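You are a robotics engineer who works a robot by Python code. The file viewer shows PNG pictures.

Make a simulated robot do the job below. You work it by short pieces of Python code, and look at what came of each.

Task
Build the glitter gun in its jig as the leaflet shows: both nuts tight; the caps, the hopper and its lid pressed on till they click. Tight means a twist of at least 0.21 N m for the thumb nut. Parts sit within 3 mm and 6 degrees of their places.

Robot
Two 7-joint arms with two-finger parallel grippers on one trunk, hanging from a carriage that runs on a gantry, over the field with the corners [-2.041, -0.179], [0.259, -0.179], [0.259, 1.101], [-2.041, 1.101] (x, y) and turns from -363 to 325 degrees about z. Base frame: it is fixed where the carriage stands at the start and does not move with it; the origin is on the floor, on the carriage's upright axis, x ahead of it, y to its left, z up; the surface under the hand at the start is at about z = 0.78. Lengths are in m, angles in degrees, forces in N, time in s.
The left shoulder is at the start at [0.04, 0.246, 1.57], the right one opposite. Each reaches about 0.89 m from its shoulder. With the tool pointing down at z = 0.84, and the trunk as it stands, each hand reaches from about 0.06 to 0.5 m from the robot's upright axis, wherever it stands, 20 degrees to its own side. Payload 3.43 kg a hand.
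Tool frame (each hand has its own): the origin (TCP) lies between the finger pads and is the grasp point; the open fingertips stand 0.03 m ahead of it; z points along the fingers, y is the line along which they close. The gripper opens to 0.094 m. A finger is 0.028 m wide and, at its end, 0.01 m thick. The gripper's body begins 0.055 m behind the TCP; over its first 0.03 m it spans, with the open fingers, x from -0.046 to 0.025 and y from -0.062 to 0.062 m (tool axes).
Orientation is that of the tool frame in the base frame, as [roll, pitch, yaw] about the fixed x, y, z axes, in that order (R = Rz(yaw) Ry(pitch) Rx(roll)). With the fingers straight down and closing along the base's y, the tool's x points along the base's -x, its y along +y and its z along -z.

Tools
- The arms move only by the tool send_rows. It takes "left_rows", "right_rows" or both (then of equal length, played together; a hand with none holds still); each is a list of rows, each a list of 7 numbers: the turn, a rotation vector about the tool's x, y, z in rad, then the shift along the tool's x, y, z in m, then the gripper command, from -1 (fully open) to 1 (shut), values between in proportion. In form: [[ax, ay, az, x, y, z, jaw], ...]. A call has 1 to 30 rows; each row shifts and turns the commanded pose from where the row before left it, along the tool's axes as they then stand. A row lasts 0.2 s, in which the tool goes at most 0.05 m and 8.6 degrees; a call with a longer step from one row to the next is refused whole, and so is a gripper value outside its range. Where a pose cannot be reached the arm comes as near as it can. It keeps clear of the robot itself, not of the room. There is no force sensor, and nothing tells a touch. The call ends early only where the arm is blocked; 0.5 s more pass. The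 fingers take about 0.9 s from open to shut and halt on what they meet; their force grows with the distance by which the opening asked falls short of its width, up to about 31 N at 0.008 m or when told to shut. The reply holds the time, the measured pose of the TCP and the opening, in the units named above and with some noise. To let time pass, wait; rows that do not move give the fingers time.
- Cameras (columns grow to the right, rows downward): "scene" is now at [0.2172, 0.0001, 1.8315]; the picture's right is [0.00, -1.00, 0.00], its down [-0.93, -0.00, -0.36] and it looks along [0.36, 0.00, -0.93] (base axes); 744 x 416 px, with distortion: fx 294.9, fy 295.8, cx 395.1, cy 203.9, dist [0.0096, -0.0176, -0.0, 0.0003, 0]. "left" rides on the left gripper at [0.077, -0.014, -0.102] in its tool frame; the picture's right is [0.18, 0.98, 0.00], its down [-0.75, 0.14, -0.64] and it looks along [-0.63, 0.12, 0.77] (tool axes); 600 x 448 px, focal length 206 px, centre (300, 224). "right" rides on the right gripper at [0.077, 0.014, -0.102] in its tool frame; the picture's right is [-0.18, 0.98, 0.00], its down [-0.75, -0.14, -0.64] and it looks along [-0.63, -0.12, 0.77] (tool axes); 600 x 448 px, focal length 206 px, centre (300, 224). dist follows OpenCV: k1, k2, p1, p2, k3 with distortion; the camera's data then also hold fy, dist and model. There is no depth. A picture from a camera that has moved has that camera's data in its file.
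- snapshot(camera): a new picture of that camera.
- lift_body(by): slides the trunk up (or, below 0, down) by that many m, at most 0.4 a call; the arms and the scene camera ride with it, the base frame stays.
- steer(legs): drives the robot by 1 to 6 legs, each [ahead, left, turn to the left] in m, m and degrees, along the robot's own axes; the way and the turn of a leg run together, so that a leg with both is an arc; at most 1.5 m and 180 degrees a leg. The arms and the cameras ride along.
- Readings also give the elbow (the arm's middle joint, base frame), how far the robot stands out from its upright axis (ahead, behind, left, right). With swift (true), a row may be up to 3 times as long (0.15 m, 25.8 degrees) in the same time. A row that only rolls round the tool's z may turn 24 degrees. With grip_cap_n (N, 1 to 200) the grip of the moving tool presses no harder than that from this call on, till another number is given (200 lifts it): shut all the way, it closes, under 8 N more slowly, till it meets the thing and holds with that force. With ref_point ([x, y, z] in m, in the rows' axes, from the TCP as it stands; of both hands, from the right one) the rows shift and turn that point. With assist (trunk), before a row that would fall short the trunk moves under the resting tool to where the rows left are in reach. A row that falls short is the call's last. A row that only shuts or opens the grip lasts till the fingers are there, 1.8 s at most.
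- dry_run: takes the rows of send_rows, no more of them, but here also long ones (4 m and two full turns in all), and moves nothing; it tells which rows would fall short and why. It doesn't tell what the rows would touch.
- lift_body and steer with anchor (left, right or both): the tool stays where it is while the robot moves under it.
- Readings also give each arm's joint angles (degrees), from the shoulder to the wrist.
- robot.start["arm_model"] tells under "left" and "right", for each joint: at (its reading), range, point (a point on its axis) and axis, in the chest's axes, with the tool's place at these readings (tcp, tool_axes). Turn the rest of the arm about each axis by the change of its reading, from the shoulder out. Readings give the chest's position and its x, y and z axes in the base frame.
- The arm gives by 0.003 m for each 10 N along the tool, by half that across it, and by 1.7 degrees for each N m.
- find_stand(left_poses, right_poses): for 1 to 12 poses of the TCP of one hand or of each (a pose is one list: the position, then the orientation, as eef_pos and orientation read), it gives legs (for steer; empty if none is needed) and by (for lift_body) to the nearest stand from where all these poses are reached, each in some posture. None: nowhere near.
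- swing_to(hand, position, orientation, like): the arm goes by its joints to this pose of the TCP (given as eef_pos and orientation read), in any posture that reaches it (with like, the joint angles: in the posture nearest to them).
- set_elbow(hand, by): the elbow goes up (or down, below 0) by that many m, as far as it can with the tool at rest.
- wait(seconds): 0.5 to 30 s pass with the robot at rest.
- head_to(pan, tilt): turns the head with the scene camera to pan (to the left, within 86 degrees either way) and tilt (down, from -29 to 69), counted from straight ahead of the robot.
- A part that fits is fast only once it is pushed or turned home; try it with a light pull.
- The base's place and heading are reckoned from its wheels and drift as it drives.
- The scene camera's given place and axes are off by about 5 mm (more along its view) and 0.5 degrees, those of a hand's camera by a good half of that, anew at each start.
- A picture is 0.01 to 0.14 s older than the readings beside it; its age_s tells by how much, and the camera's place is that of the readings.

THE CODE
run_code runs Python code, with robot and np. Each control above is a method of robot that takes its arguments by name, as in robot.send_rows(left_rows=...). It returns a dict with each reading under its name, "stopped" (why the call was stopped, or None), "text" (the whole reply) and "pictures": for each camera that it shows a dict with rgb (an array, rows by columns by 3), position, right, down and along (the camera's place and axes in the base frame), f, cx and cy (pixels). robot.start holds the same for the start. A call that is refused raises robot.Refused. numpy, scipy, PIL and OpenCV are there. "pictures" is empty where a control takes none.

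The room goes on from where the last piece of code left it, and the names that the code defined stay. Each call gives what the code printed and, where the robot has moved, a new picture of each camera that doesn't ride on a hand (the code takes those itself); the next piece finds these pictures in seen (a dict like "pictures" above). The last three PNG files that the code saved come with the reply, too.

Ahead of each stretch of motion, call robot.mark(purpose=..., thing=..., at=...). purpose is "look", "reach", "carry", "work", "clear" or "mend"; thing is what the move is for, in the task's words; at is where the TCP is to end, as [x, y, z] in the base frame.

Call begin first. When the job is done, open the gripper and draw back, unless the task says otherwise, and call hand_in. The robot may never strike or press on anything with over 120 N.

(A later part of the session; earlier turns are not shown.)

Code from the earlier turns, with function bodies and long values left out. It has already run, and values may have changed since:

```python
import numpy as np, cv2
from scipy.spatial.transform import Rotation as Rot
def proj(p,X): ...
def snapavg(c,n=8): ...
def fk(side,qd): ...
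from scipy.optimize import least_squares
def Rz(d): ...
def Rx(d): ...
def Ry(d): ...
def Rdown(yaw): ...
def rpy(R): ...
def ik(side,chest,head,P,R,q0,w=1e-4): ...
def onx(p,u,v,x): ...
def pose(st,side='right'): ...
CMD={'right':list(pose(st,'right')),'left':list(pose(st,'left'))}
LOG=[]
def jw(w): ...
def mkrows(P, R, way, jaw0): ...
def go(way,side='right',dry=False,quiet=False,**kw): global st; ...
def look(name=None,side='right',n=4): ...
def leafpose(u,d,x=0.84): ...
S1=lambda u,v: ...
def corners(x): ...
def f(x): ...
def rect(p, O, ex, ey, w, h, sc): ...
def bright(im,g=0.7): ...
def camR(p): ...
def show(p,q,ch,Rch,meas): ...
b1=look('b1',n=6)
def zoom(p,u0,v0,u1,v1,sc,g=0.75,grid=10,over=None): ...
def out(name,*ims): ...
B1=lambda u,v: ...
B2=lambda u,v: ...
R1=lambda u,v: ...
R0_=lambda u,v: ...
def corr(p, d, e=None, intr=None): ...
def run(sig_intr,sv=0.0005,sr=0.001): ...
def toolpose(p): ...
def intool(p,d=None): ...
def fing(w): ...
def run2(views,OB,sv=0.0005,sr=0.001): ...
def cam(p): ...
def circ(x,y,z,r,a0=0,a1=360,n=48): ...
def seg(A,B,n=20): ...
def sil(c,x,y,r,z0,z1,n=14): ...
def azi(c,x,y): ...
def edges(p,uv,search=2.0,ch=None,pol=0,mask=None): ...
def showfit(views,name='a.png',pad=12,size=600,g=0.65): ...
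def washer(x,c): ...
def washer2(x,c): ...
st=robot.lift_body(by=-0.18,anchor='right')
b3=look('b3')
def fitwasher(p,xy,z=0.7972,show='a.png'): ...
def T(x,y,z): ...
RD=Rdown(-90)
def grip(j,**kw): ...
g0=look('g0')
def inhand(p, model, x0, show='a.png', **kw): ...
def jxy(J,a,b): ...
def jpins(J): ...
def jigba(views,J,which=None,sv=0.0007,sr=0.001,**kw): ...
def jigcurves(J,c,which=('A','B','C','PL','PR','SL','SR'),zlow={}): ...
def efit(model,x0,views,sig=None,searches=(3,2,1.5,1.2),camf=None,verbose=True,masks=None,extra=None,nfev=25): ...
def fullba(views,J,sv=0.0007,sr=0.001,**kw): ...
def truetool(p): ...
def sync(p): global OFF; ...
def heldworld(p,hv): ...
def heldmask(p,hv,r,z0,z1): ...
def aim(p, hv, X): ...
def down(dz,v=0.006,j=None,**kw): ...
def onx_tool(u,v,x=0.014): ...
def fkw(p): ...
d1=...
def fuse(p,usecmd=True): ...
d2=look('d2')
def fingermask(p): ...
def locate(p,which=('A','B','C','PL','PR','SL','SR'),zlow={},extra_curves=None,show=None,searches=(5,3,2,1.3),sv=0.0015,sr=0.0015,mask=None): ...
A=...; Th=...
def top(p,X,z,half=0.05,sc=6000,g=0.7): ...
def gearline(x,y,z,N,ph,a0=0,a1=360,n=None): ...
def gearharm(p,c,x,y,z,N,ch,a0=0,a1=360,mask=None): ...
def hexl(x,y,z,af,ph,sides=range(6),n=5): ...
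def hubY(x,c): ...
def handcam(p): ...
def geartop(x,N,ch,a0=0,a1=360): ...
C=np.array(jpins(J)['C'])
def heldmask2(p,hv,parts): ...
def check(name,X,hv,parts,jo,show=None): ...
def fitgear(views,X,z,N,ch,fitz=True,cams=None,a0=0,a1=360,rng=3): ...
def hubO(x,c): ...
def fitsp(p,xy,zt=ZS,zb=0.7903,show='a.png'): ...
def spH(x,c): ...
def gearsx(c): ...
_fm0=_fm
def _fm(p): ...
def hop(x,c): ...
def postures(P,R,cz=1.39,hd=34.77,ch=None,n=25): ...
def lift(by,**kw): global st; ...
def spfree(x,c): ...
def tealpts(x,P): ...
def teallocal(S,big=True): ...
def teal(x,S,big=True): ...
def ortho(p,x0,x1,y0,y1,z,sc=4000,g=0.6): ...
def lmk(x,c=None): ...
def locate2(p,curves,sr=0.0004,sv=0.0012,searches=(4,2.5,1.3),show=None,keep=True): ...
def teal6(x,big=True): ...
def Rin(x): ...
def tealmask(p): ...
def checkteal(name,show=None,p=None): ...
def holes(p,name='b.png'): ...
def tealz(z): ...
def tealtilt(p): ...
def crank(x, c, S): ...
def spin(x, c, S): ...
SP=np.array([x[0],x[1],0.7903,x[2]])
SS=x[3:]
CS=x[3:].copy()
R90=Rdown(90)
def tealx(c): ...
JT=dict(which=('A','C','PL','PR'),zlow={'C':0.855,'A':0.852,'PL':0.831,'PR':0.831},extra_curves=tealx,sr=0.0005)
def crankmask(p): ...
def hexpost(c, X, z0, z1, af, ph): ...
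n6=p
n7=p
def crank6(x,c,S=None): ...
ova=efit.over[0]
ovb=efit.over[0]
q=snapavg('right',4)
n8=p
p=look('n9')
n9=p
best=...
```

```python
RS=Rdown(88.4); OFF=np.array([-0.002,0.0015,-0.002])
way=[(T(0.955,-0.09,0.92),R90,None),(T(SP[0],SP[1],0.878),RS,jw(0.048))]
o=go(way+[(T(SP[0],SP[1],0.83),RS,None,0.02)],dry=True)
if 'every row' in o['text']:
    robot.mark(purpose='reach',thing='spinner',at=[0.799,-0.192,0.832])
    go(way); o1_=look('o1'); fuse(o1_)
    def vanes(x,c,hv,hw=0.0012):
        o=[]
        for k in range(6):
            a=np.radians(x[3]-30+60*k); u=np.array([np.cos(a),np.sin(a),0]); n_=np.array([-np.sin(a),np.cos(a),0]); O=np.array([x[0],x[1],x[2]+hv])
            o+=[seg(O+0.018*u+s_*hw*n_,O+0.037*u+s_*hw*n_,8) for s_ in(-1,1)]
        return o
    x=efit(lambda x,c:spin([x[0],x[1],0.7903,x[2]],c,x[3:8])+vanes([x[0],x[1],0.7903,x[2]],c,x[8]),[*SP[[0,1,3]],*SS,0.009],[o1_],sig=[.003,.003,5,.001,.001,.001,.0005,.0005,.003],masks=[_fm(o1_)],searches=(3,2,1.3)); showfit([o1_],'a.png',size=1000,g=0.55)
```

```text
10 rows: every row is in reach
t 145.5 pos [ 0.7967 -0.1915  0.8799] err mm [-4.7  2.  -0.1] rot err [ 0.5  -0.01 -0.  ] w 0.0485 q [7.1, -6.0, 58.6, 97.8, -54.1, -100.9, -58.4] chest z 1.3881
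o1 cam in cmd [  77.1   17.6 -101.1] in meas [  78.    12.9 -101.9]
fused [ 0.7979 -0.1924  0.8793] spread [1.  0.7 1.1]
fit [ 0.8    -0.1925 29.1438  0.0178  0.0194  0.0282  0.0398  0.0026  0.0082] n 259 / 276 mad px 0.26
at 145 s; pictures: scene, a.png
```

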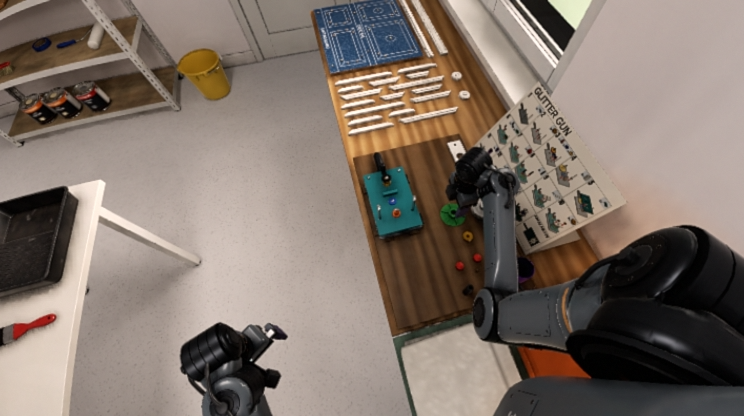

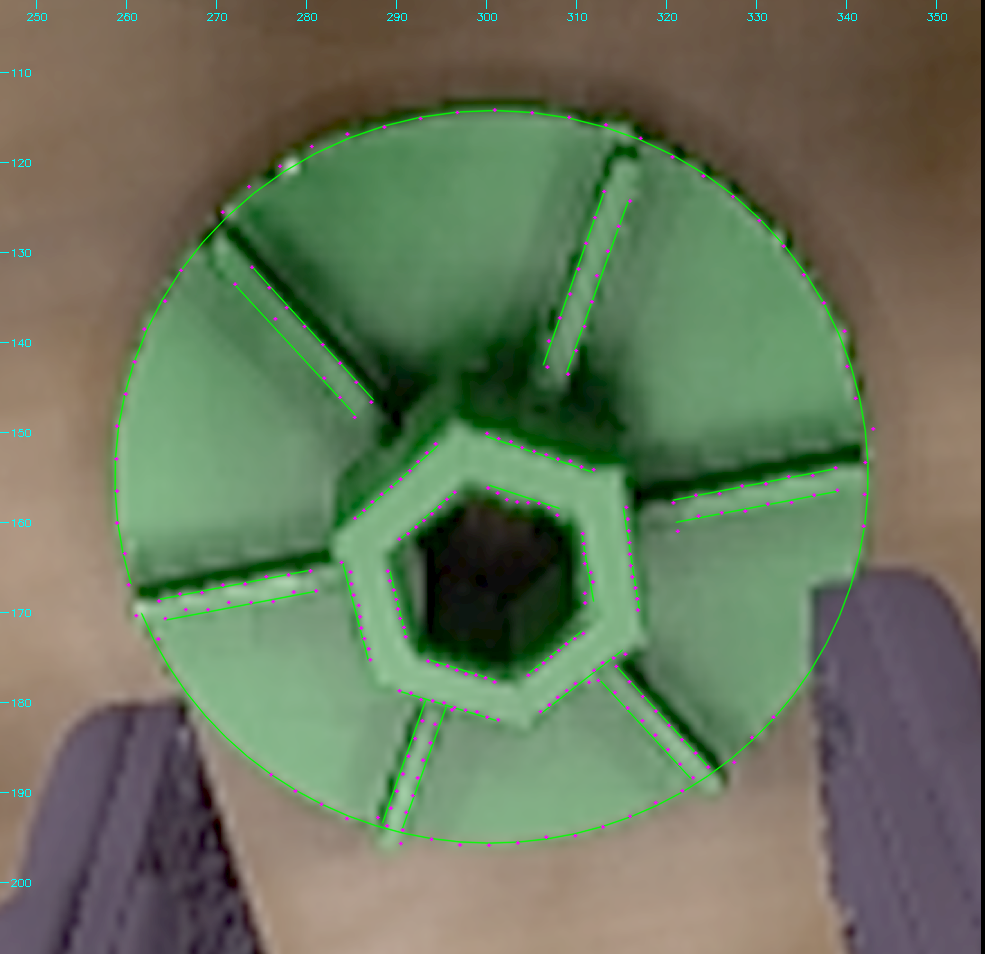

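```python
SP=np.array([x[0],x[1],0.7903,x[2]]); SS=x[3:8].copy(); HVN=x[8]; RS=Rot.from_rotvec(np.radians([-0.3,0,0])).as_matrix()@Rdown(89.1)
go([(T(SP[0],SP[1],0.843),RS,None,0.03),(T(SP[0],SP[1],0.8312),RS,None,0.008)])
o2=look('o2'); fuse(o2); zb=0.7903-truetool(o2)[0][2]
def spinH(x,c): return spin([x[0],x[1],x[3],x[2]],c,SS)+vanes([x[0],x[1],x[3],x[2]],c,HVN)
sh=inhand(o2,spinH,[0,0,0,zb],masks=[_fm(o2)],searches=(4,3,2,1.3),show=None); print(zb)
if np.abs(sh[:2]).max()<0.003 and abs(sh[3]+0.041)<0.0022:
    grip(1.0); o3=look('o3')
    sh=inhand(o3,spinH,[sh[0],0,0,sh[3]],masks=[_fm(o3)],searches=(3,2,1.3),show=None); showfit([o3],'b.png',size=700,g=0.55)
    HV=np.array([sh[0],sh[1],sh[3]]); PG=[(0.04,0,0.009),(0.017,0,0.018)]
    RS2=Rot.from_rotvec(np.radians([-0.3,0,0])).as_matrix()@Rdown(90.5-sh[2]); OFF=np.array([-0.002,0.002,-0.002])
    way=[(T(0.80,-0.19,0.875),RS,None,0.04),(T(0.82,-0.15,0.95),RS2,None),(T(0.83,-0.115,0.968),RS2,None),(Th([A[0],A[1],0.926],R90,HV),RS2,None,0.04),(Th(A+[0,0,0.005],R90,HV),RS2,None,0.025)]
    o=go(way,dry=True)
    if 'every row' in o['text']:
        robot.mark(purpose='carry',thing='spinner',at=[0.8348,-0.0127,0.874])
        JT2=dict(JT,which=('A','PL','PR'))
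        go(way); p,d=check('o4',A,HV,PG,JT2,show='a.png')
```

```text
t 146.6 pos [ 0.7994 -0.1931  0.8303] err mm [-4.1  0.4 -1.6] rot err [ 0.   0.2 -0.2] w 0.0482 q [0.7, 0.7, 49.3, 89.2, -51.5, -90.4, -51.9] chest z 1.3882
o2 cam in cmd [  76.3   18.5 -100.9] in meas [  76.7   14.5 -102.4]
fused [ 0.7998 -0.1928  0.8305] spread [1.  0.7 0.8]
fit [-0.0007  0.0005  0.4059 -0.04  ] n 215 / 276 mad px 0.44
-0.04016869540094126
t 147.7 pos [ 0.7998 -0.1931  0.8304] err mm [-3.7  0.4 -1.5] rot err [ 0.   0.  -0.3] w 0.0285 q [0.5, 0.7, 49.2, 89.3, -51.4, -90.2, -51.8] chest z 1.3881
o3 cam in cmd [  76.3   19.3 -100.5] in meas [  76.8   15.2 -102. ]
fit [-0.0007  0.0001  0.3026 -0.0391] n 151 / 276 mad px 0.36
11 rows: every row is in reach
t 150.3 pos [ 0.8317 -0.0127  0.905 ] err mm [-5.2  1.3 -2.5] rot err [ 0.1 -0.  -0.1] w 0.0285 q [11.2, -3.7, 29.1, 91.4, -43.2, -103.0, -41.0] chest z 1.3879
o4 cam in cmd [ 76.6  19.5 -98.9] in meas [  77.7   14.1 -101.5]
locate [ 0.    0.01 -0.03] [ 0.4   2.07 -0.6 ] n 179 mad 0.32 tool [ 0.8324 -0.0116  0.904 ] -cmd [-4.5  2.4 -3.5]
held-target mm [-2.49  0.14  3.47]
at 150 s; pictures: scene, b.png, a.png
```

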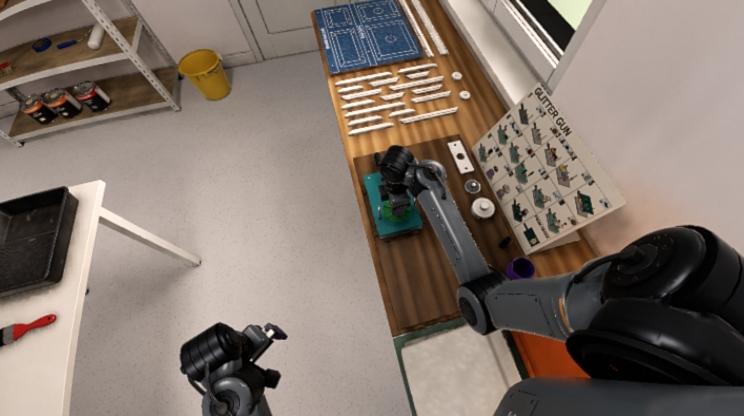

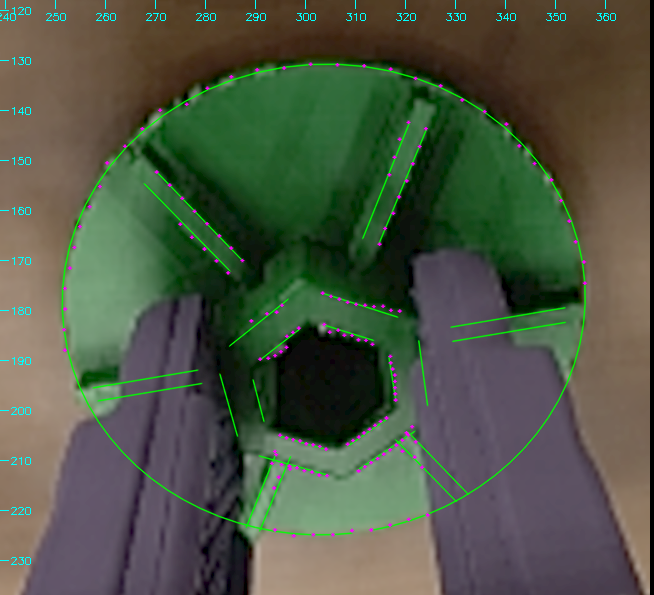

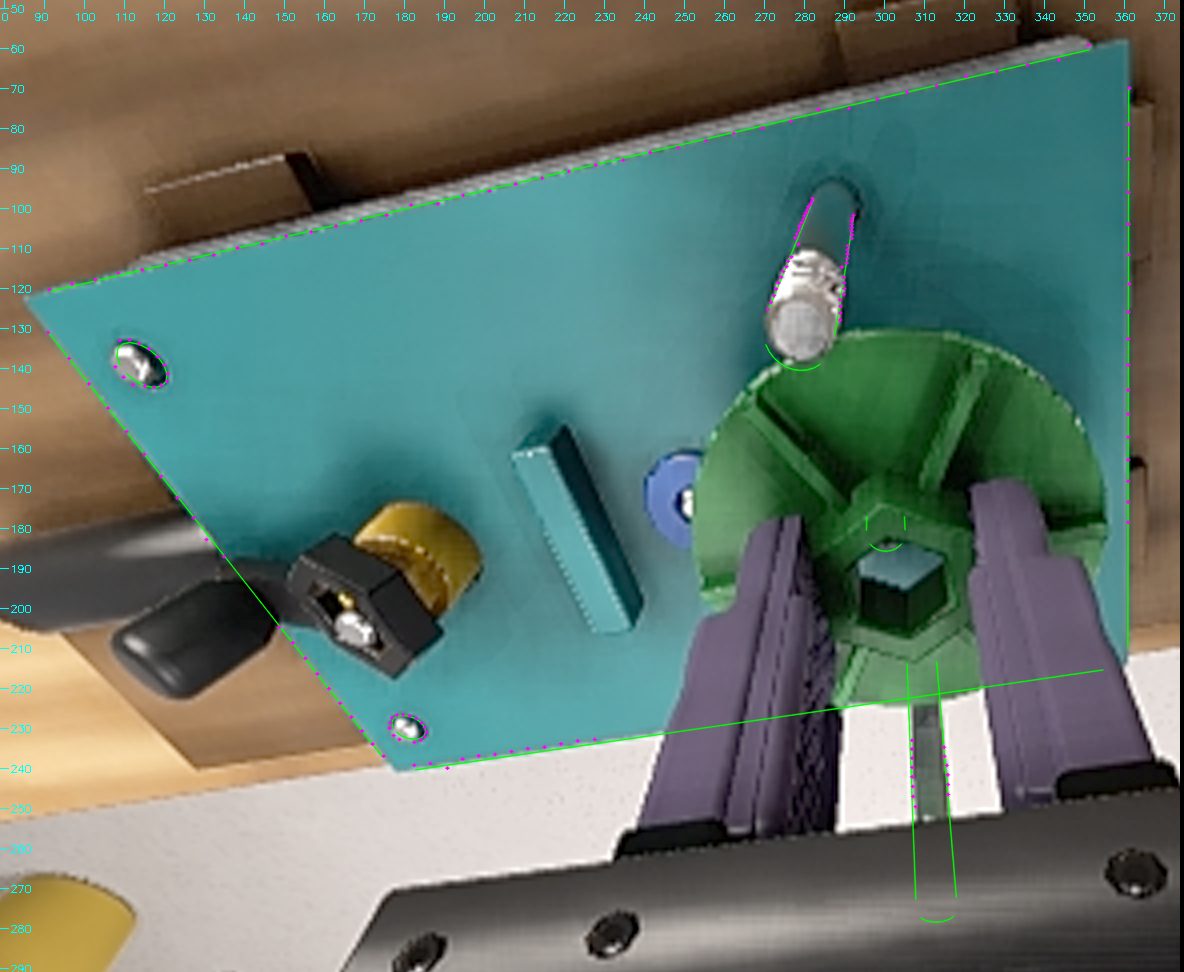

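```python
HV=np.array([-0.0003,0,-0.0397])
go([(aim(p,HV,A+[0,0,0.001]),RS2,None),(aim(p,HV,[A[0],A[1],0.853]),RS2,None,0.005)])
p,d=check('o5',[A[0],A[1],0.85],HV,PG,JT2); o5=p
if np.hypot(*d[:2])<1.3:
    go([(aim(p,HV,[A[0],A[1],0.8505]),RS2,None),(aim(p,HV,[A[0],A[1],0.8325]),RS2,None,0.004)])
    p,d=check('o6',[A[0],A[1],0.833],HV,PG,JT2)
    sh2=inhand(p,spinH,sh,masks=[_fm(p)],searches=(3,2,1.3),show=None)
out('a.png',zoom(o5,245,125,365,235,6,0.6),zoom(p,245,125,365,235,6,0.6))
```

```text
t 151.3 pos [ 0.836  -0.0148  0.8945] err mm [-3.3 -0.2 -1.7] rot err [ 0.1 -0.  -0.1] w 0.0285 q [11.1, -2.3, 28.3, 89.2, -43.0, -100.9, -40.4] chest z 1.3879
o5 cam in cmd [ 76.1  17.4 -99.4] in meas [  75.7   14.  -101.2]
locate [-0.   -0.09 -0.04] [0.8  1.36 0.68] n 181 mad 0.4 tool [ 0.837  -0.0122  0.8945] -cmd [-2.2  2.3 -1.7]
held-target mm [2.25 0.02 4.84]
at 151 s; pictures: scene, a.png
```

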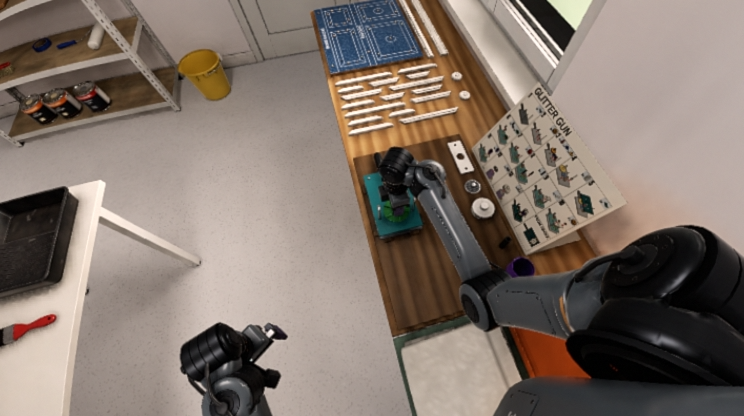

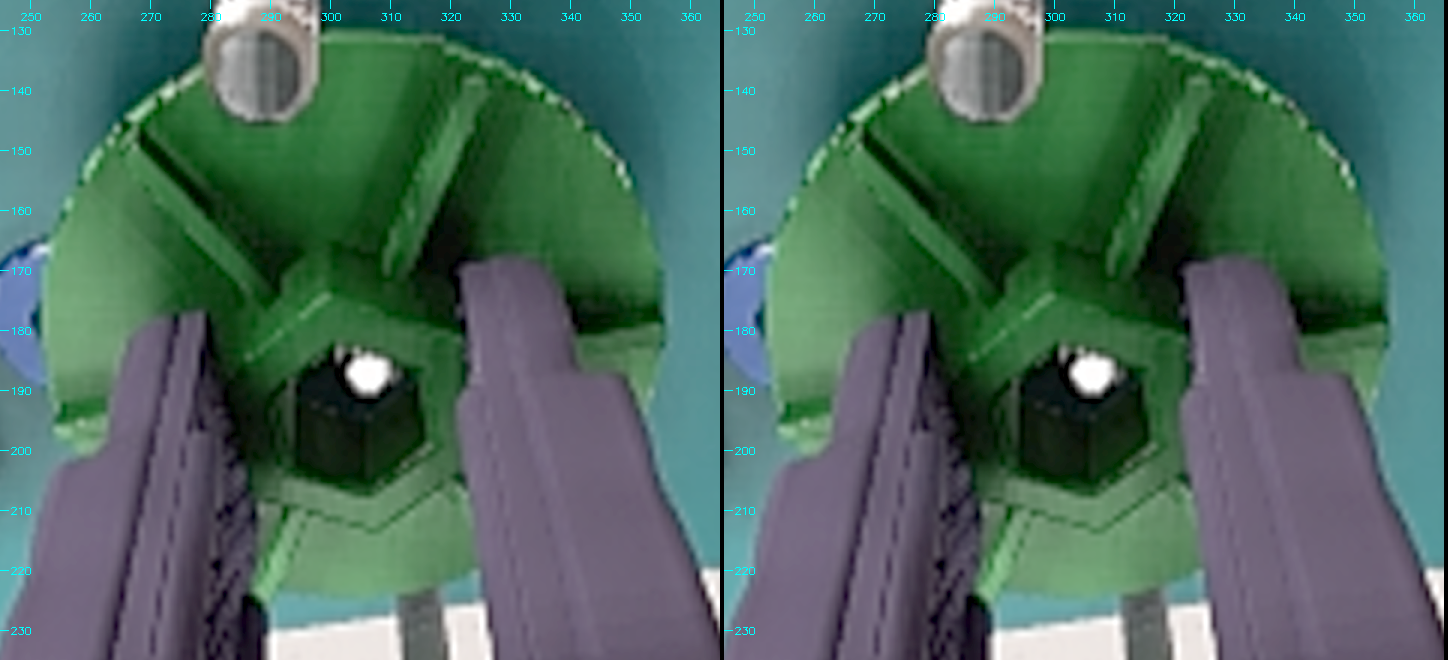

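```python
go([(aim(p,HV,[A[0]+0.0003,A[1],0.852]),RS2,None)])
p,d=check('o6',[A[0],A[1],0.85],HV,PG,JT2); o5=p
if np.hypot(*d[:2])<1.2:
    go([(p['cmd'][0]+[-d[0]*0.5e-3,-d[1]*0.5e-3,0.8325-heldworld(p,HV)[2]],RS2,None,0.004)])
    p,d=check('o7',[A[0],A[1],0.833],HV,PG,JT2)
    sh2=inhand(p,spinH,sh,masks=[_fm(p)],searches=(3,2,1.3),show=None)
out('a.png',zoom(o5,245,125,365,235,6,0.6),zoom(p,245,125,365,235,6,0.6))
```

```text
t 151.8 pos [ 0.8347 -0.0137  0.8916] err mm [-2.6  0.9 -1.8] rot err [ 0.1 -0.  -0.1] w 0.0285 q [10.8, -2.1, 27.8, 88.9, -42.9, -100.3, -40.0] chest z 1.3879
o6 cam in cmd [ 74.4  17.  -97.8] in meas [ 75.2  14.2 -99.7]
locate [-0.01 -0.09 -0.04] [0.56 0.41 1.32] n 180 mad 0.49 tool [ 0.8353 -0.0116  0.8908] -cmd [-2.   3.  -2.6]
held-target mm [0.54 0.65 1.07]
t 153.1 pos [ 0.8337 -0.0144  0.8725] err mm [-3.3  0.5 -2.3] rot err [ 0.1 -0.  -0.1] w 0.0285 q [9.8, -0.3, 25.9, 86.4, -42.4, -96.9, -38.8] chest z 1.3879
o7 cam in cmd [ 76.7  17.8 -98.5] in meas [  77.1   14.3 -100.9]
locate [ 0.01 -0.06 -0.04] [0.84 2.46 1.47] n 168 mad 0.44 tool [ 0.8345 -0.0122  0.873 ] -cmd [-2.5  2.8 -1.8]
held-target mm [-0.28  0.09  0.32]
fit [-0.0011  0.0001  0.0146 -0.0389] n 141 / 276 mad px 0.36
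at 153 s; pictures: scene, a.png
```

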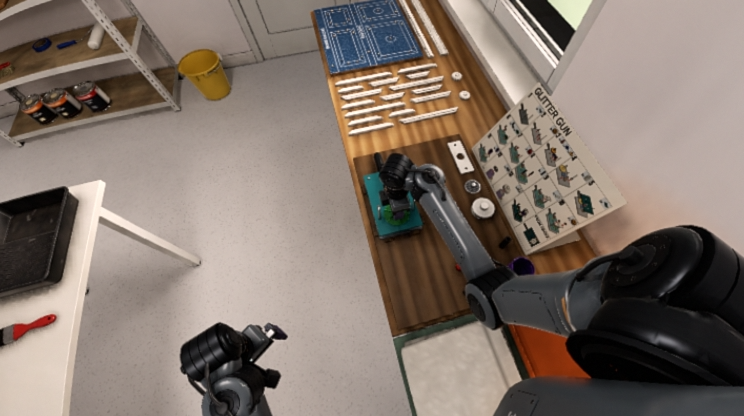

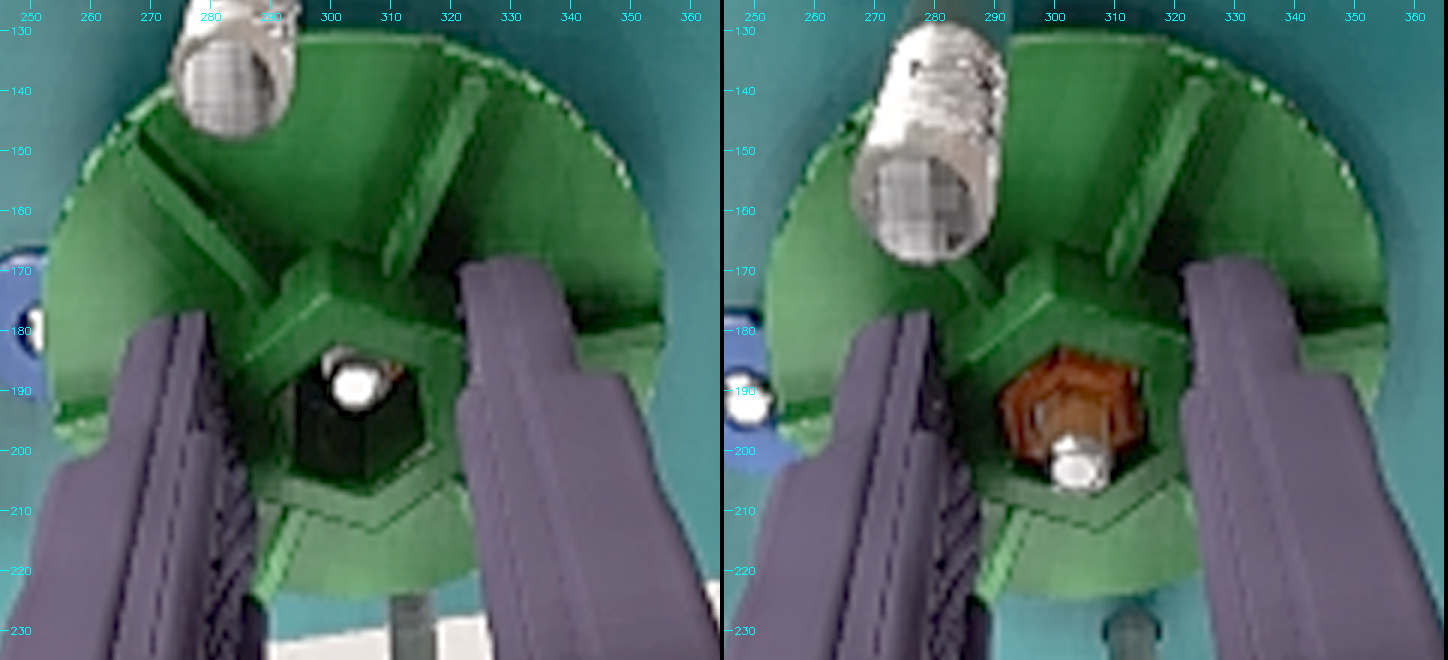

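```python
robot.mark(purpose='clear',thing='spinner',at=[0.8345,-0.0122,0.92])
grip(jw(0.042)); p=look('o8'); p['mask']=heldmask2(p,HV,PG); locate(p,**JT2)
sj=efit(lambda x,c:spinH(x,c),[A[0],A[1],30,0.833],[p],masks=[_fm(p)],searches=(2,1.3))
RED=[1,-0.6,-0.4]
def capm(x,c,S):
    # x: centre, bottom z; S: radius, height of the rim
    a=azi(c,x[0],x[1]); return [(circ(x[0],x[1],x[2],S[0],a-75,a+75,20),dict(ch=RED)),(circ(x[0],x[1],x[2]+S[1],S[0],a-80,a+80,20),dict(ch=[1,0,0])),(circ(x[0],x[1],x[2]+S[1],S[0],a+85,a+125,6),dict(ch=RED)),(circ(x[0],x[1],x[2]+S[1],S[0],a-125,a-85,6),dict(ch=RED))]+[(k,dict(ch=RED)) for k in sil(c,x[0],x[1],S[0],x[2]+0.001,x[2]+S[1]-0.001,6)]
nm={q['name']:q for q in LOG}
vs=[b3,g0,d1,nm['h1'],nm['n1'],nm['n2']]
x=efit(lambda x,c:capm([x[0],x[1],0.7903],c,x[2:]),[0.6346,-0.1507,0.011,0.012],vs,masks=[_fm(q) for q in vs],searches=(3,2,1.3)); showfit([vs[0],vs[1],vs[2]],'a.png',size=450)
CP1=x[:2].copy(); CPS=x[2:].copy()
vs=[b3,d1,nm['n1'],nm['e1'],b1]
x=efit(lambda x,c:capm([x[0],x[1],0.7903],c,CPS),[0.6437,-0.209],vs,masks=[_fm(q) for q in vs],searches=(3,2,1.3)); CP2=x.copy()
out('b.png',zoom(nm['n2'],*(proj(cam(nm['n2']),[*CP1,0.8])[0]-30),*(proj(cam(nm['n2']),[*CP1,0.8])[0]+30),9),zoom(d2,*(proj(cam(d2),[*CP1,0.8])[0]-30),*(proj(cam(d2),[*CP1,0.8])[0]+30),9))
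```

```text
t 153.9 pos [ 0.8337 -0.0145  0.8724] err mm [-3.3  0.4 -2.4] rot err [ 0.1 -0.  -0.1] w 0.0426 q [9.8, -0.3, 25.9, 86.4, -42.4, -96.9, -38.7] chest z 1.3879
o8 cam in cmd [ 76.8  17.8 -98.5] in meas [  77.1   14.3 -101. ]
locate [ 0.01 -0.05 -0.05] [0.78 2.49 1.41] n 163 mad 0.44 tool [ 0.8345 -0.0123  0.8729] -cmd [-2.6  2.7 -1.9]
fit [ 0.8343 -0.0135 30.1927  0.8339] n 199 / 276 mad px 0.47
fit [ 0.6339 -0.1506  0.0108  0.0117] n 224 / 384 mad px 0.4
fit [ 0.6431 -0.21  ] n 194 / 320 mad px 0.39
at 154 s; pictures: scene, a.png, b.png
```

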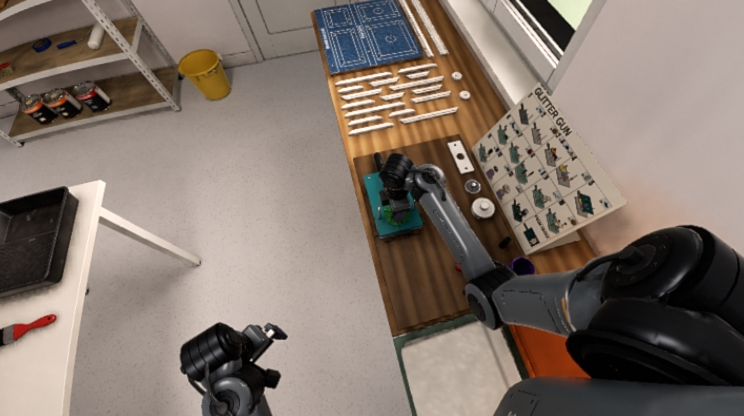

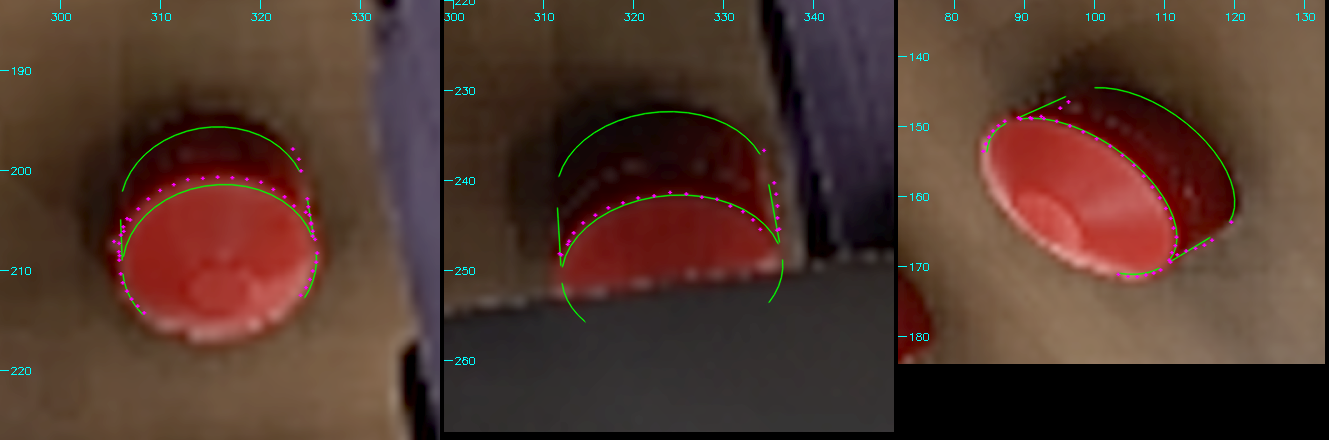

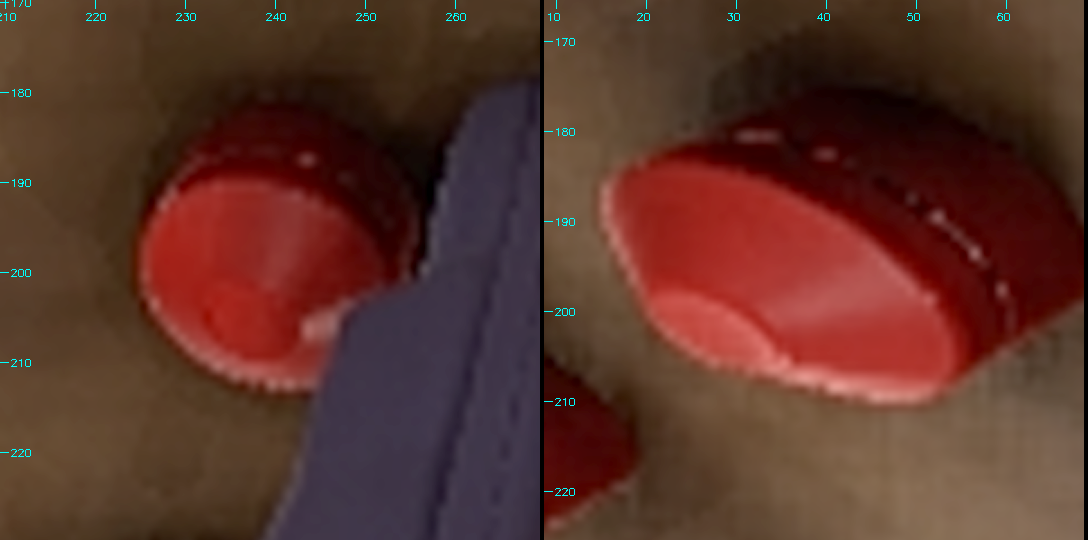

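```python
OFF=np.array([-0.0028,0.002,-0.002])
way=[(T(0.8345,-0.0123,0.90),R90,None,0.04),(T(0.825,-0.0123,0.908),R90,None),(T(0.775,-0.025,0.905),R90,jw(0.038)),(T(CP1[0],CP1[1],0.872),R90,None)]
o=go(way+[(T(CP1[0],CP1[1],0.822),R90,None,0.02)],dry=True)
def capm(x,c,S=(0.011,0.012,0.0172,0.004)):
    a=azi(c,x[0],x[1])
    return [(circ(x[0],x[1],x[2],S[0],a-70,a+70,20),dict(ch=RED)),(circ(x[0],x[1],x[2]+S[1],S[0],a-80,a+80,20),dict(ch=[1,0,0])),(circ(x[0],x[1],x[2]+S[1],S[0],a+90,a+270,24),dict(ch=RED))]+[(k,dict(ch=RED)) for k in sil(c,x[0],x[1],S[0],x[2]+0.001,x[2]+S[1]-0.001,5)]
if 'every row' in o['text']:
    robot.mark(purpose='reach',thing='first cap',at=[0.634,-0.151,0.823])
    go(way); q1=look('q1'); fuse(q1)
    w=efit(lambda x,c:capm([x[0],x[1],0.7903],c),CP1,[q1],masks=[_fm(q1)],searches=(4,2,1.3)); showfit([q1],'a.png')
```

```text
12 rows: right hand would fall short: row 12 (row 12: the arm would meet the robot's body; short by 0.015 m and 0.0 degrees; another posture of the arm reaches the last pose; with assist the robot looks for a place from which the rows are in reach)
at 154 s; pictures: scene
```

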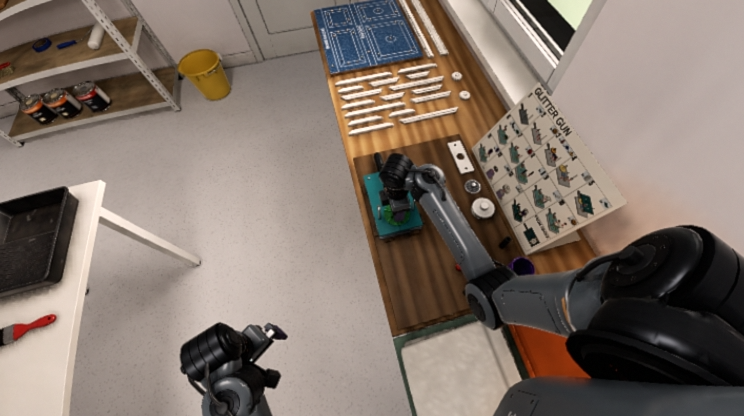

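```python
for yw in (70,50,30,0,-40,-90):
    for nme,cp in (('cap1',CP1),('cap2',CP2)):
        R_=Rdown(yw)
        way=[(T(0.8345,-0.0123,0.90),R90,None,0.04),(T(0.825,-0.0123,0.908),R90,None),(T(0.775,-0.025,0.90),R90,jw(0.038)),(T(cp[0],cp[1],0.865),R_,None,None,8.4),(T(cp[0],cp[1],0.82),R_,None,0.025)]
        print(yw,nme,end=' '); go(way,dry=True)
```

```text
70 cap1 11 rows: right hand would fall short: row 11 (row 11: the arm would meet the robot's body; short by 0.011 m and 0.0 degrees; another posture of the arm reaches the last pose; with assist the robot looks for a place from which the rows are in reach)
70 cap2 12 rows: right hand would fall short: row 12 (row 12: the arm would meet the robot's body; short by 0.011 m and 0.0 degrees; another posture of the arm reaches the last pose; with assist the robot looks for a place from which the rows are in reach)
50 cap1 11 rows: right hand would fall short: row 11 (row 11: the arm would meet the robot's body; short by 0.011 m and 0.0 degrees; another posture of the arm reaches the last pose; with assist the robot looks for a place from which the rows are in reach)
50 cap2 12 rows: right hand would fall short: row 12 (row 12: the arm would meet the robot's body; short by 0.011 m and 0.0 degrees; another posture of the arm reaches the last pose; with assist the robot looks for a place from which the rows are in reach)
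30 cap1 14 rows: right hand would fall short: row 14 (row 14: the arm would meet the robot's body; short by 0.011 m and 0.0 degrees; another posture of the arm reaches the last pose; with assist the robot looks for a place from which the rows are in reach)
30 cap2 14 rows: right hand would fall short: row 14 (row 14: the arm would meet the robot's body; short by 0.011 m and 0.0 degrees; another posture of the arm reaches the last pose; with assist the robot looks for a place from which the rows are in reach)
0 cap1 17 rows: right hand would fall short: row 17 (row 17: the arm would meet the robot's body; short by 0.011 m and 0.0 degrees; another posture of the arm reaches the last pose; with assist the robot looks for a place from which the rows are in reach)
0 cap2 17 rows: right hand would fall short: row 17 (row 17: the arm would meet the robot's body; short by 0.011 m and 0.0 degrees; another posture of the arm reaches the last pose; with assist the robot looks for a place from which the rows are in reach)
-40 cap1 22 rows: right hand would fall short: row 22 (row 22: the arm would meet the robot's body; short by 0.012 m and 0.0 degrees; another posture of the arm reaches the last pose; with assist the robot looks for a place from which the rows are in reach)
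-40 cap2 22 rows: right hand would fall short: row 22 (row 22: the arm would meet the robot's body; short by 0.012 m and 0.0 degrees; another posture of the arm reaches the last pose; with assist the robot looks for a place from which the rows are in reach)
-90 cap1 28 rows: right hand would fall short: row 28 (row 28: the arm would meet the robot's body; short by 0.011 m and 0.0 degrees; another posture of the arm reaches the last pose; with assist the robot looks for a place from which the rows are in reach)
-90 cap2 28 rows: right hand would fall short: row 28 (row 28: the arm would meet the robot's body; short by 0.022 m and 0.0 degrees; another posture of the arm reaches the last pose; with assist the robot looks for a place from which the rows are in reach)
at 154 s; pictures: scene
```

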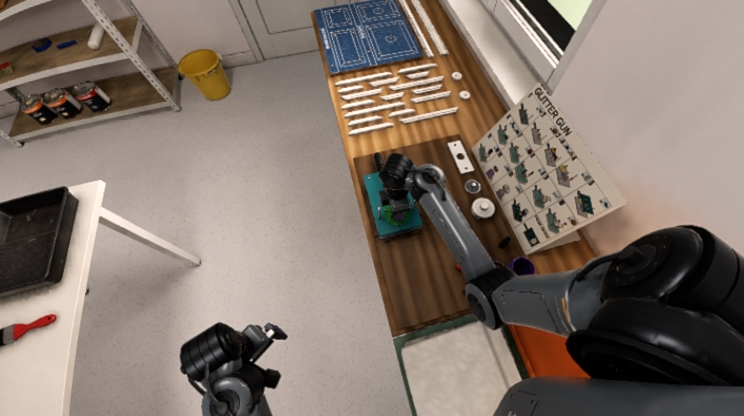

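```python
def ik5(P,R,j5,cz=1.39,hd=34.77,xy=(0.2548,0.0218),q0=None):
    ch=np.array([*xy,cz]); Rc=Rz(hd); Pl=Rc.T@(np.array(P)-ch); Rl=Rc.T@R
    def full(x): return np.r_[x[:4],j5,x[4:]]
    def f(x):
        p_,R_,_=fk('right',full(x)); return np.r_[(p_-Pl)*10,Rot.from_matrix(Rl.T@R_).as_rotvec()]
    o=least_squares(f,[-15,0,20,110,-90,90-j5] if q0 is None else np.delete(q0,4)); q=full(o.x); return q,np.linalg.norm(o.fun),fk('right',q)[2][3]
print(st['right_joint angles'],st['right_elbow'])
print('spacer case elbow in chest',np.round(fk('right',[-14.7,-13.5,58.9,110.7,72.6,-96.0,-7.5])[2][3],3),np.round(fk('right',[-26.0,-13.0,53.7,125.5,54.6,-106.6,17.7])[2][3],3))
for n_,P in dict(cap1=(0.634,-0.151,0.823),cap2=(0.643,-0.21,0.823),tube1=(0.56,-0.138,0.86),tube2=(0.659,-0.296,0.86),nut1=(0.714,-0.206,0.823),nut2=(0.574,-0.222,0.823),hop=(0.569,-0.288,0.87)).items():
    for j5 in(-50,0,30,50,70):
        q,e,el=ik5(P,RD,j5); print(n_,np.round(q),round(e,3),np.round(el,3))
```

```text
[9.8, -0.3, 25.9, 86.4, -42.4, -96.9, -38.7] [0.5048, -0.1214, 1.0598]
spacer case elbow in chest [-0.03  -0.193 -0.329] [-0.091 -0.194 -0.31 ]
cap1 [-24. -13.  38. 112. -50. -83. 135.] 0.0 [-0.075 -0.188 -0.315]
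cap1 [-27. -16.  29. 115.   0. -84.  92.] 0.0 [-0.085 -0.165 -0.306]
cap1 [-26. -16.  23. 114.  30. -84.  67.] 0.0 [-0.076 -0.165 -0.309]
cap1 [-23. -16.  21. 112.  50. -83.  49.] 0.0 [-0.06  -0.166 -0.315]
cap1 [-18. -16.  22. 110.  70. -82.  29.] 0.0 [-0.033 -0.162 -0.321]
cap2 [-17. -18.  55. 111. -50. -84. 118.] 0.0 [-0.041 -0.166 -0.32 ]
cap2 [-20. -21.  45. 113.   0. -85.  76.] 0.0 [-0.05  -0.145 -0.312]
cap2 [-19. -20.  39. 112.  30. -85.  52.] 0.0 [-0.043 -0.149 -0.315]
cap2 [-17. -19.  37. 111.  50. -84.  35.] 0.0 [-0.03  -0.156 -0.32 ]
cap2 [-13. -17.  37. 108.  70. -84.  15.] 0.0 [-0.007 -0.162 -0.326]
tube1 [-37. -20.  33. 126. -50. -82. 137.] 0.0 [-0.134 -0.147 -0.275]
tube1 [-42. -18.  19. 128.   0. -82.  98.] 0.0 [-0.157 -0.149 -0.259]
tube1 [-42. -16.  12. 127.  30. -82.  76.] 0.0 [-0.154 -0.159 -0.265]
tube1 [-39. -14.   8. 126.  50. -82.  60.] 0.0 [-0.144 -0.168 -0.275]
tube1 [-36. -12.   5. 125.  70. -83.  43.] 0.0 [-0.129 -0.177 -0.287]
tube2 [  1. -19.  83. 112. -50. -95.  91.] 0.0 [ 0.052 -0.166 -0.33 ]
tube2 [ -9. -19.  64. 114.   0. -93.  59.] 0.0 [ 0.002 -0.161 -0.327]
tube2 [-13. -15.  54. 113.  30. -94.  40.] 0.0 [-0.018 -0.18  -0.329]
tube2 [-15. -11.  47. 112.  50. -95.  27.] 0.0 [-0.028 -0.202 -0.33 ]
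tube2 [-17.  -6.  41. 109.  70. -97.  14.] 0.0 [-0.037 -0.233 -0.331]
nut1 [ -9. -10.  54. 102. -50. -88. 120.] 0.0 [ 0.006 -0.213 -0.337]
nut1 [-12. -12.  43. 105.   0. -88.  80.] 0.0 [-0.01  -0.197 -0.333]
nut1 [-12. -10.  37. 104.  30. -88.  57.] 0.0 [-0.005 -0.204 -0.335]
nut1 [-10.  -9.  33. 102.  50. -88.  40.] 0.0 [ 0.006 -0.212 -0.337]
nut1 [ -7.  -7.  32.  99.  70. -88.  22.] 0.0 [ 0.025 -0.222 -0.339]
nut2 [-26. -25.  56. 117. -50. -78. 115.] 0.0 [-0.086 -0.128 -0.293]
nut2 [-23. -33.  52. 119.   0. -80.  66.] 0.0 [-0.059 -0.084 -0.282]
nut2 [-19. -33.  50. 118.  30. -79.  38.] 0.0 [-0.036 -0.079 -0.286]
nut2 [-13. -33.  52. 117.  50. -78.  17.] 0.0 [-0.008 -0.08  -0.293]
nut2 [  8. -35.  72. 115.  70. -71. -19.] 0.0 [ 0.09  -0.076 -0.29 ]
hop [  5. -32.  99. 123. -50. -91.  77.] 0.0 [ 0.064 -0.095 -0.304]
hop [ -9. -34.  75. 124.   0. -89.  47.] 0.0 [ 0.004 -0.081 -0.295]
hop [-15. -31.  62. 124.  30. -90.  29.] 0.0 [-0.027 -0.098 -0.299]
hop [-19. -26.  54. 123.  50. -91.  17.] 0.0 [-0.045 -0.119 -0.304]
hop [-23. -20.  46. 121.  70. -93.   6.] 0.0 [-0.066 -0.15  -0.309]
at 154 s; pictures: none, as the robot has not moved
```

```python
for cz in (1.46,1.52,1.57,1.61):
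    print(cz)
    for n_,P in dict(cap1=(0.634,-0.151,0.823),cap2=(0.643,-0.21,0.823),tube1=(0.56,-0.138,0.865),tube2=(0.659,-0.296,0.865),nut1=(0.714,-0.206,0.823),nut2=(0.574,-0.222,0.823),hop=(0.569,-0.288,0.875),C=(0.95,-0.013,0.878),A=(0.835,-0.013,0.873),PL=(0.835,0.04,0.905),sieve=(0.87,-0.29,0.825),lid=(0.8,-0.29,0.84)).items():
        r_=[ik5(P,RD,j5,cz) for j5 in(-50,0,50)]
        print('  %6s'%n_,*[(int(q[3]),int(q[5]),round(float(el[1]),3),'' if e<1e-3 else 'X') for q,e,el in r_])
```

```text
1.46
    cap1 (97, -58, -0.382, '') (101, -73, -0.175, '') (97, -58, -0.076, '')
    cap2 (96, -63, -0.308, '') (99, -74, -0.158, '') (96, -63, -0.112, '')
   tube1 (113, -61, -0.402, 'X') (115, -73, -0.156, '') (113, -61, -0.019, 'X')
   tube2 (99, -80, -0.207, '') (102, -82, -0.168, '') (99, -80, -0.175, '')
    nut1 (87, -69, -0.306, '') (91, -77, -0.208, '') (87, -69, -0.168, '')
    nut2 (101, -57, -0.317, 'X') (105, -70, -0.101, '') (101, -57, -0.106, 'X')
     hop (110, -77, -0.129, '') (112, -79, -0.092, '') (110, -77, -0.105, '')
       C (29, -57, -0.377, '') (46, -76, -0.311, '') (29, -57, -0.28, '')
       A (70, -80, -0.317, '') (77, -84, -0.266, '') (70, -80, -0.23, '')
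      PL (72, -86, -0.289, '') (78, -89, -0.26, '') (72, -86, -0.239, '')
   sieve (48, -58, -0.43, '') (58, -74, -0.341, '') (48, -58, -0.333, '')
     lid (71, -73, -0.349, '') (77, -80, -0.282, '') (71, -73, -0.271, '')
1.52
    cap1 (81, -49, -0.412, 'X') (87, -64, -0.188, '') (81, -49, -0.117, 'X')
    cap2 (79, -48, -0.394, 'X') (86, -65, -0.176, '') (79, -48, -0.164, 'X')
   tube1 (98, -56, -0.405, 'X') (103, -65, -0.165, '') (98, -56, -0.048, 'X')
   tube2 (86, -60, -0.307, '') (90, -73, -0.184, '') (86, -60, -0.19, '')
    nut1 (70, -43, -0.425, 'X') (77, -67, -0.224, '') (70, -43, -0.2, 'X')
    nut2 (85, -50, -0.344, 'X') (91, -61, -0.123, '') (85, -50, -0.154, 'X')
     hop (97, -55, -0.274, 'X') (100, -71, -0.109, '') (97, -55, -0.189, 'X')
       C (11, -8, -0.344, 'X') (10, -54, -0.332, 'X') (11, -8, -0.331, 'X')
       A (54, -58, -0.369, '') (63, -73, -0.271, '') (54, -58, -0.2, '')
      PL (58, -68, -0.336, '') (66, -78, -0.262, '') (58, -68, -0.2, '')
   sieve (13, -9, -0.451, 'X') (36, -60, -0.374, '') (13, -9, -0.435, 'X')
     lid (54, -44, -0.436, '') (63, -69, -0.301, '') (54, -44, -0.302, '')
1.57
    cap1 (63, -40, -0.41, 'X') (74, -56, -0.204, '') (62, -40, -0.168, 'X')
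    cap2 (60, -39, -0.407, 'X') (73, -57, -0.198, '') (60, -39, -0.221, 'X')
   tube1 (84, -50, -0.406, 'X') (91, -58, -0.176, '') (84, -50, -0.081, 'X')
   tube2 (70, -44, -0.39, 'X') (78, -65, -0.204, '') (70, -44, -0.259, 'X')
    nut1 (48, -32, -0.428, 'X') (63, -58, -0.246, '') (48, -32, -0.268, 'X')
    nut2 (68, -42, -0.368, 'X') (79, -54, -0.148, '') (68, -42, -0.207, 'X')
     hop (83, -49, -0.306, 'X') (89, -64, -0.13, '') (83, -49, -0.229, 'X')
       C (12, -9, -0.344, 'X') (10, -40, -0.326, 'X') (12, -9, -0.326, 'X')
       A (28, -19, -0.363, 'X') (47, -63, -0.278, '') (28, -19, -0.25, 'X')
      PL (39, -42, -0.358, '') (52, -68, -0.266, '') (39, -42, -0.196, '')
   sieve (13, -9, -0.445, 'X') (10, -38, -0.412, 'X') (13, -9, -0.43, 'X')
     lid (18, -12, -0.447, 'X') (45, -58, -0.33, '') (18, -12, -0.415, 'X')
1.61
    cap1 (42, -28, -0.396, 'X') (62, -49, -0.221, '') (41, -28, -0.235, 'X')
    cap2 (38, -26, -0.408, 'X') (60, -49, -0.221, '') (38, -26, -0.292, 'X')
   tube1 (71, -44, -0.402, 'X') (81, -52, -0.186, '') (71, -44, -0.117, 'X')
   tube2 (53, -35, -0.412, 'X') (67, -58, -0.226, '') (53, -35, -0.31, 'X')
    nut1 (18, -12, -0.398, 'X') (48, -49, -0.271, '') (18, -12, -0.36, 'X')
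    nut2 (49, -32, -0.386, 'X') (67, -47, -0.174, '') (49, -32, -0.266, 'X')
     hop (69, -43, -0.336, 'X') (79, -57, -0.151, '') (69, -43, -0.269, 'X')
       C (12, -9, -0.343, 'X') (10, -30, -0.321, 'X') (12, -9, -0.323, 'X')
       A (13, -9, -0.321, 'X') (25, -50, -0.292, '') (13, -9, -0.297, 'X')
      PL (13, -9, -0.297, 'X') (35, -58, -0.271, '') (13, -9, -0.272, 'X')
   sieve (13, -9, -0.44, 'X') (10, -27, -0.399, 'X') (13, -9, -0.426, 'X')
     lid (13, -9, -0.436, 'X') (16, -42, -0.388, '') (13, -9, -0.421, 'X')
at 154 s; pictures: none, as the robot has not moved
```

```python
import inspect
from PIL import Image
ps=snapavg('scene',6)
Image.fromarray(ps['rgb']).resize((1488,832),Image.BICUBIC).save('s.png')
ph=snapavg('right',4)
Image.fromarray(ph['rgb']).resize((1200,896),Image.BICUBIC).save('h.png')
print(st['text'])
```

```text
t: 153.9
left_eef_pos: [0.546, 0.3813, 0.9267]
left_orientation: [-180.0, 0.0, -145.3]
left_gripper_width: 0.0941
left_joint angles: [5.5, -1.4, -16.4, 99.2, 0.9, -104.9, 15.6]
left_elbow: [0.2098, 0.2679, 1.0559]
right_eef_pos: [0.8337, -0.0145, 0.8724]
right_orientation: [180.0, -0.2, -89.9]
right_gripper_width: 0.0426
right_joint angles: [9.8, -0.3, 25.9, 86.4, -42.4, -96.9, -38.7]
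right_elbow: [0.5048, -0.1214, 1.0598]
right joints allow a turn about the tool's z of: [300.0, -160.0]
trunk travel left (down, up): [-0.543, 0.238]
robot x, y, heading: [0.2549, 0.0224, 34.6]
stands out: [0.51, 0.094, 0.305, 0.439]
chest position: [0.2537, 0.0211, 1.3879]
chest axes: [[0.8215, 0.5703, 0.0], [-0.5703, 0.8215, 0.0], [0.0, 0.0, 1.0]]
head pan, tilt: [-50.1, 62.0]
at 154 s; pictures: s.png, h.png
```

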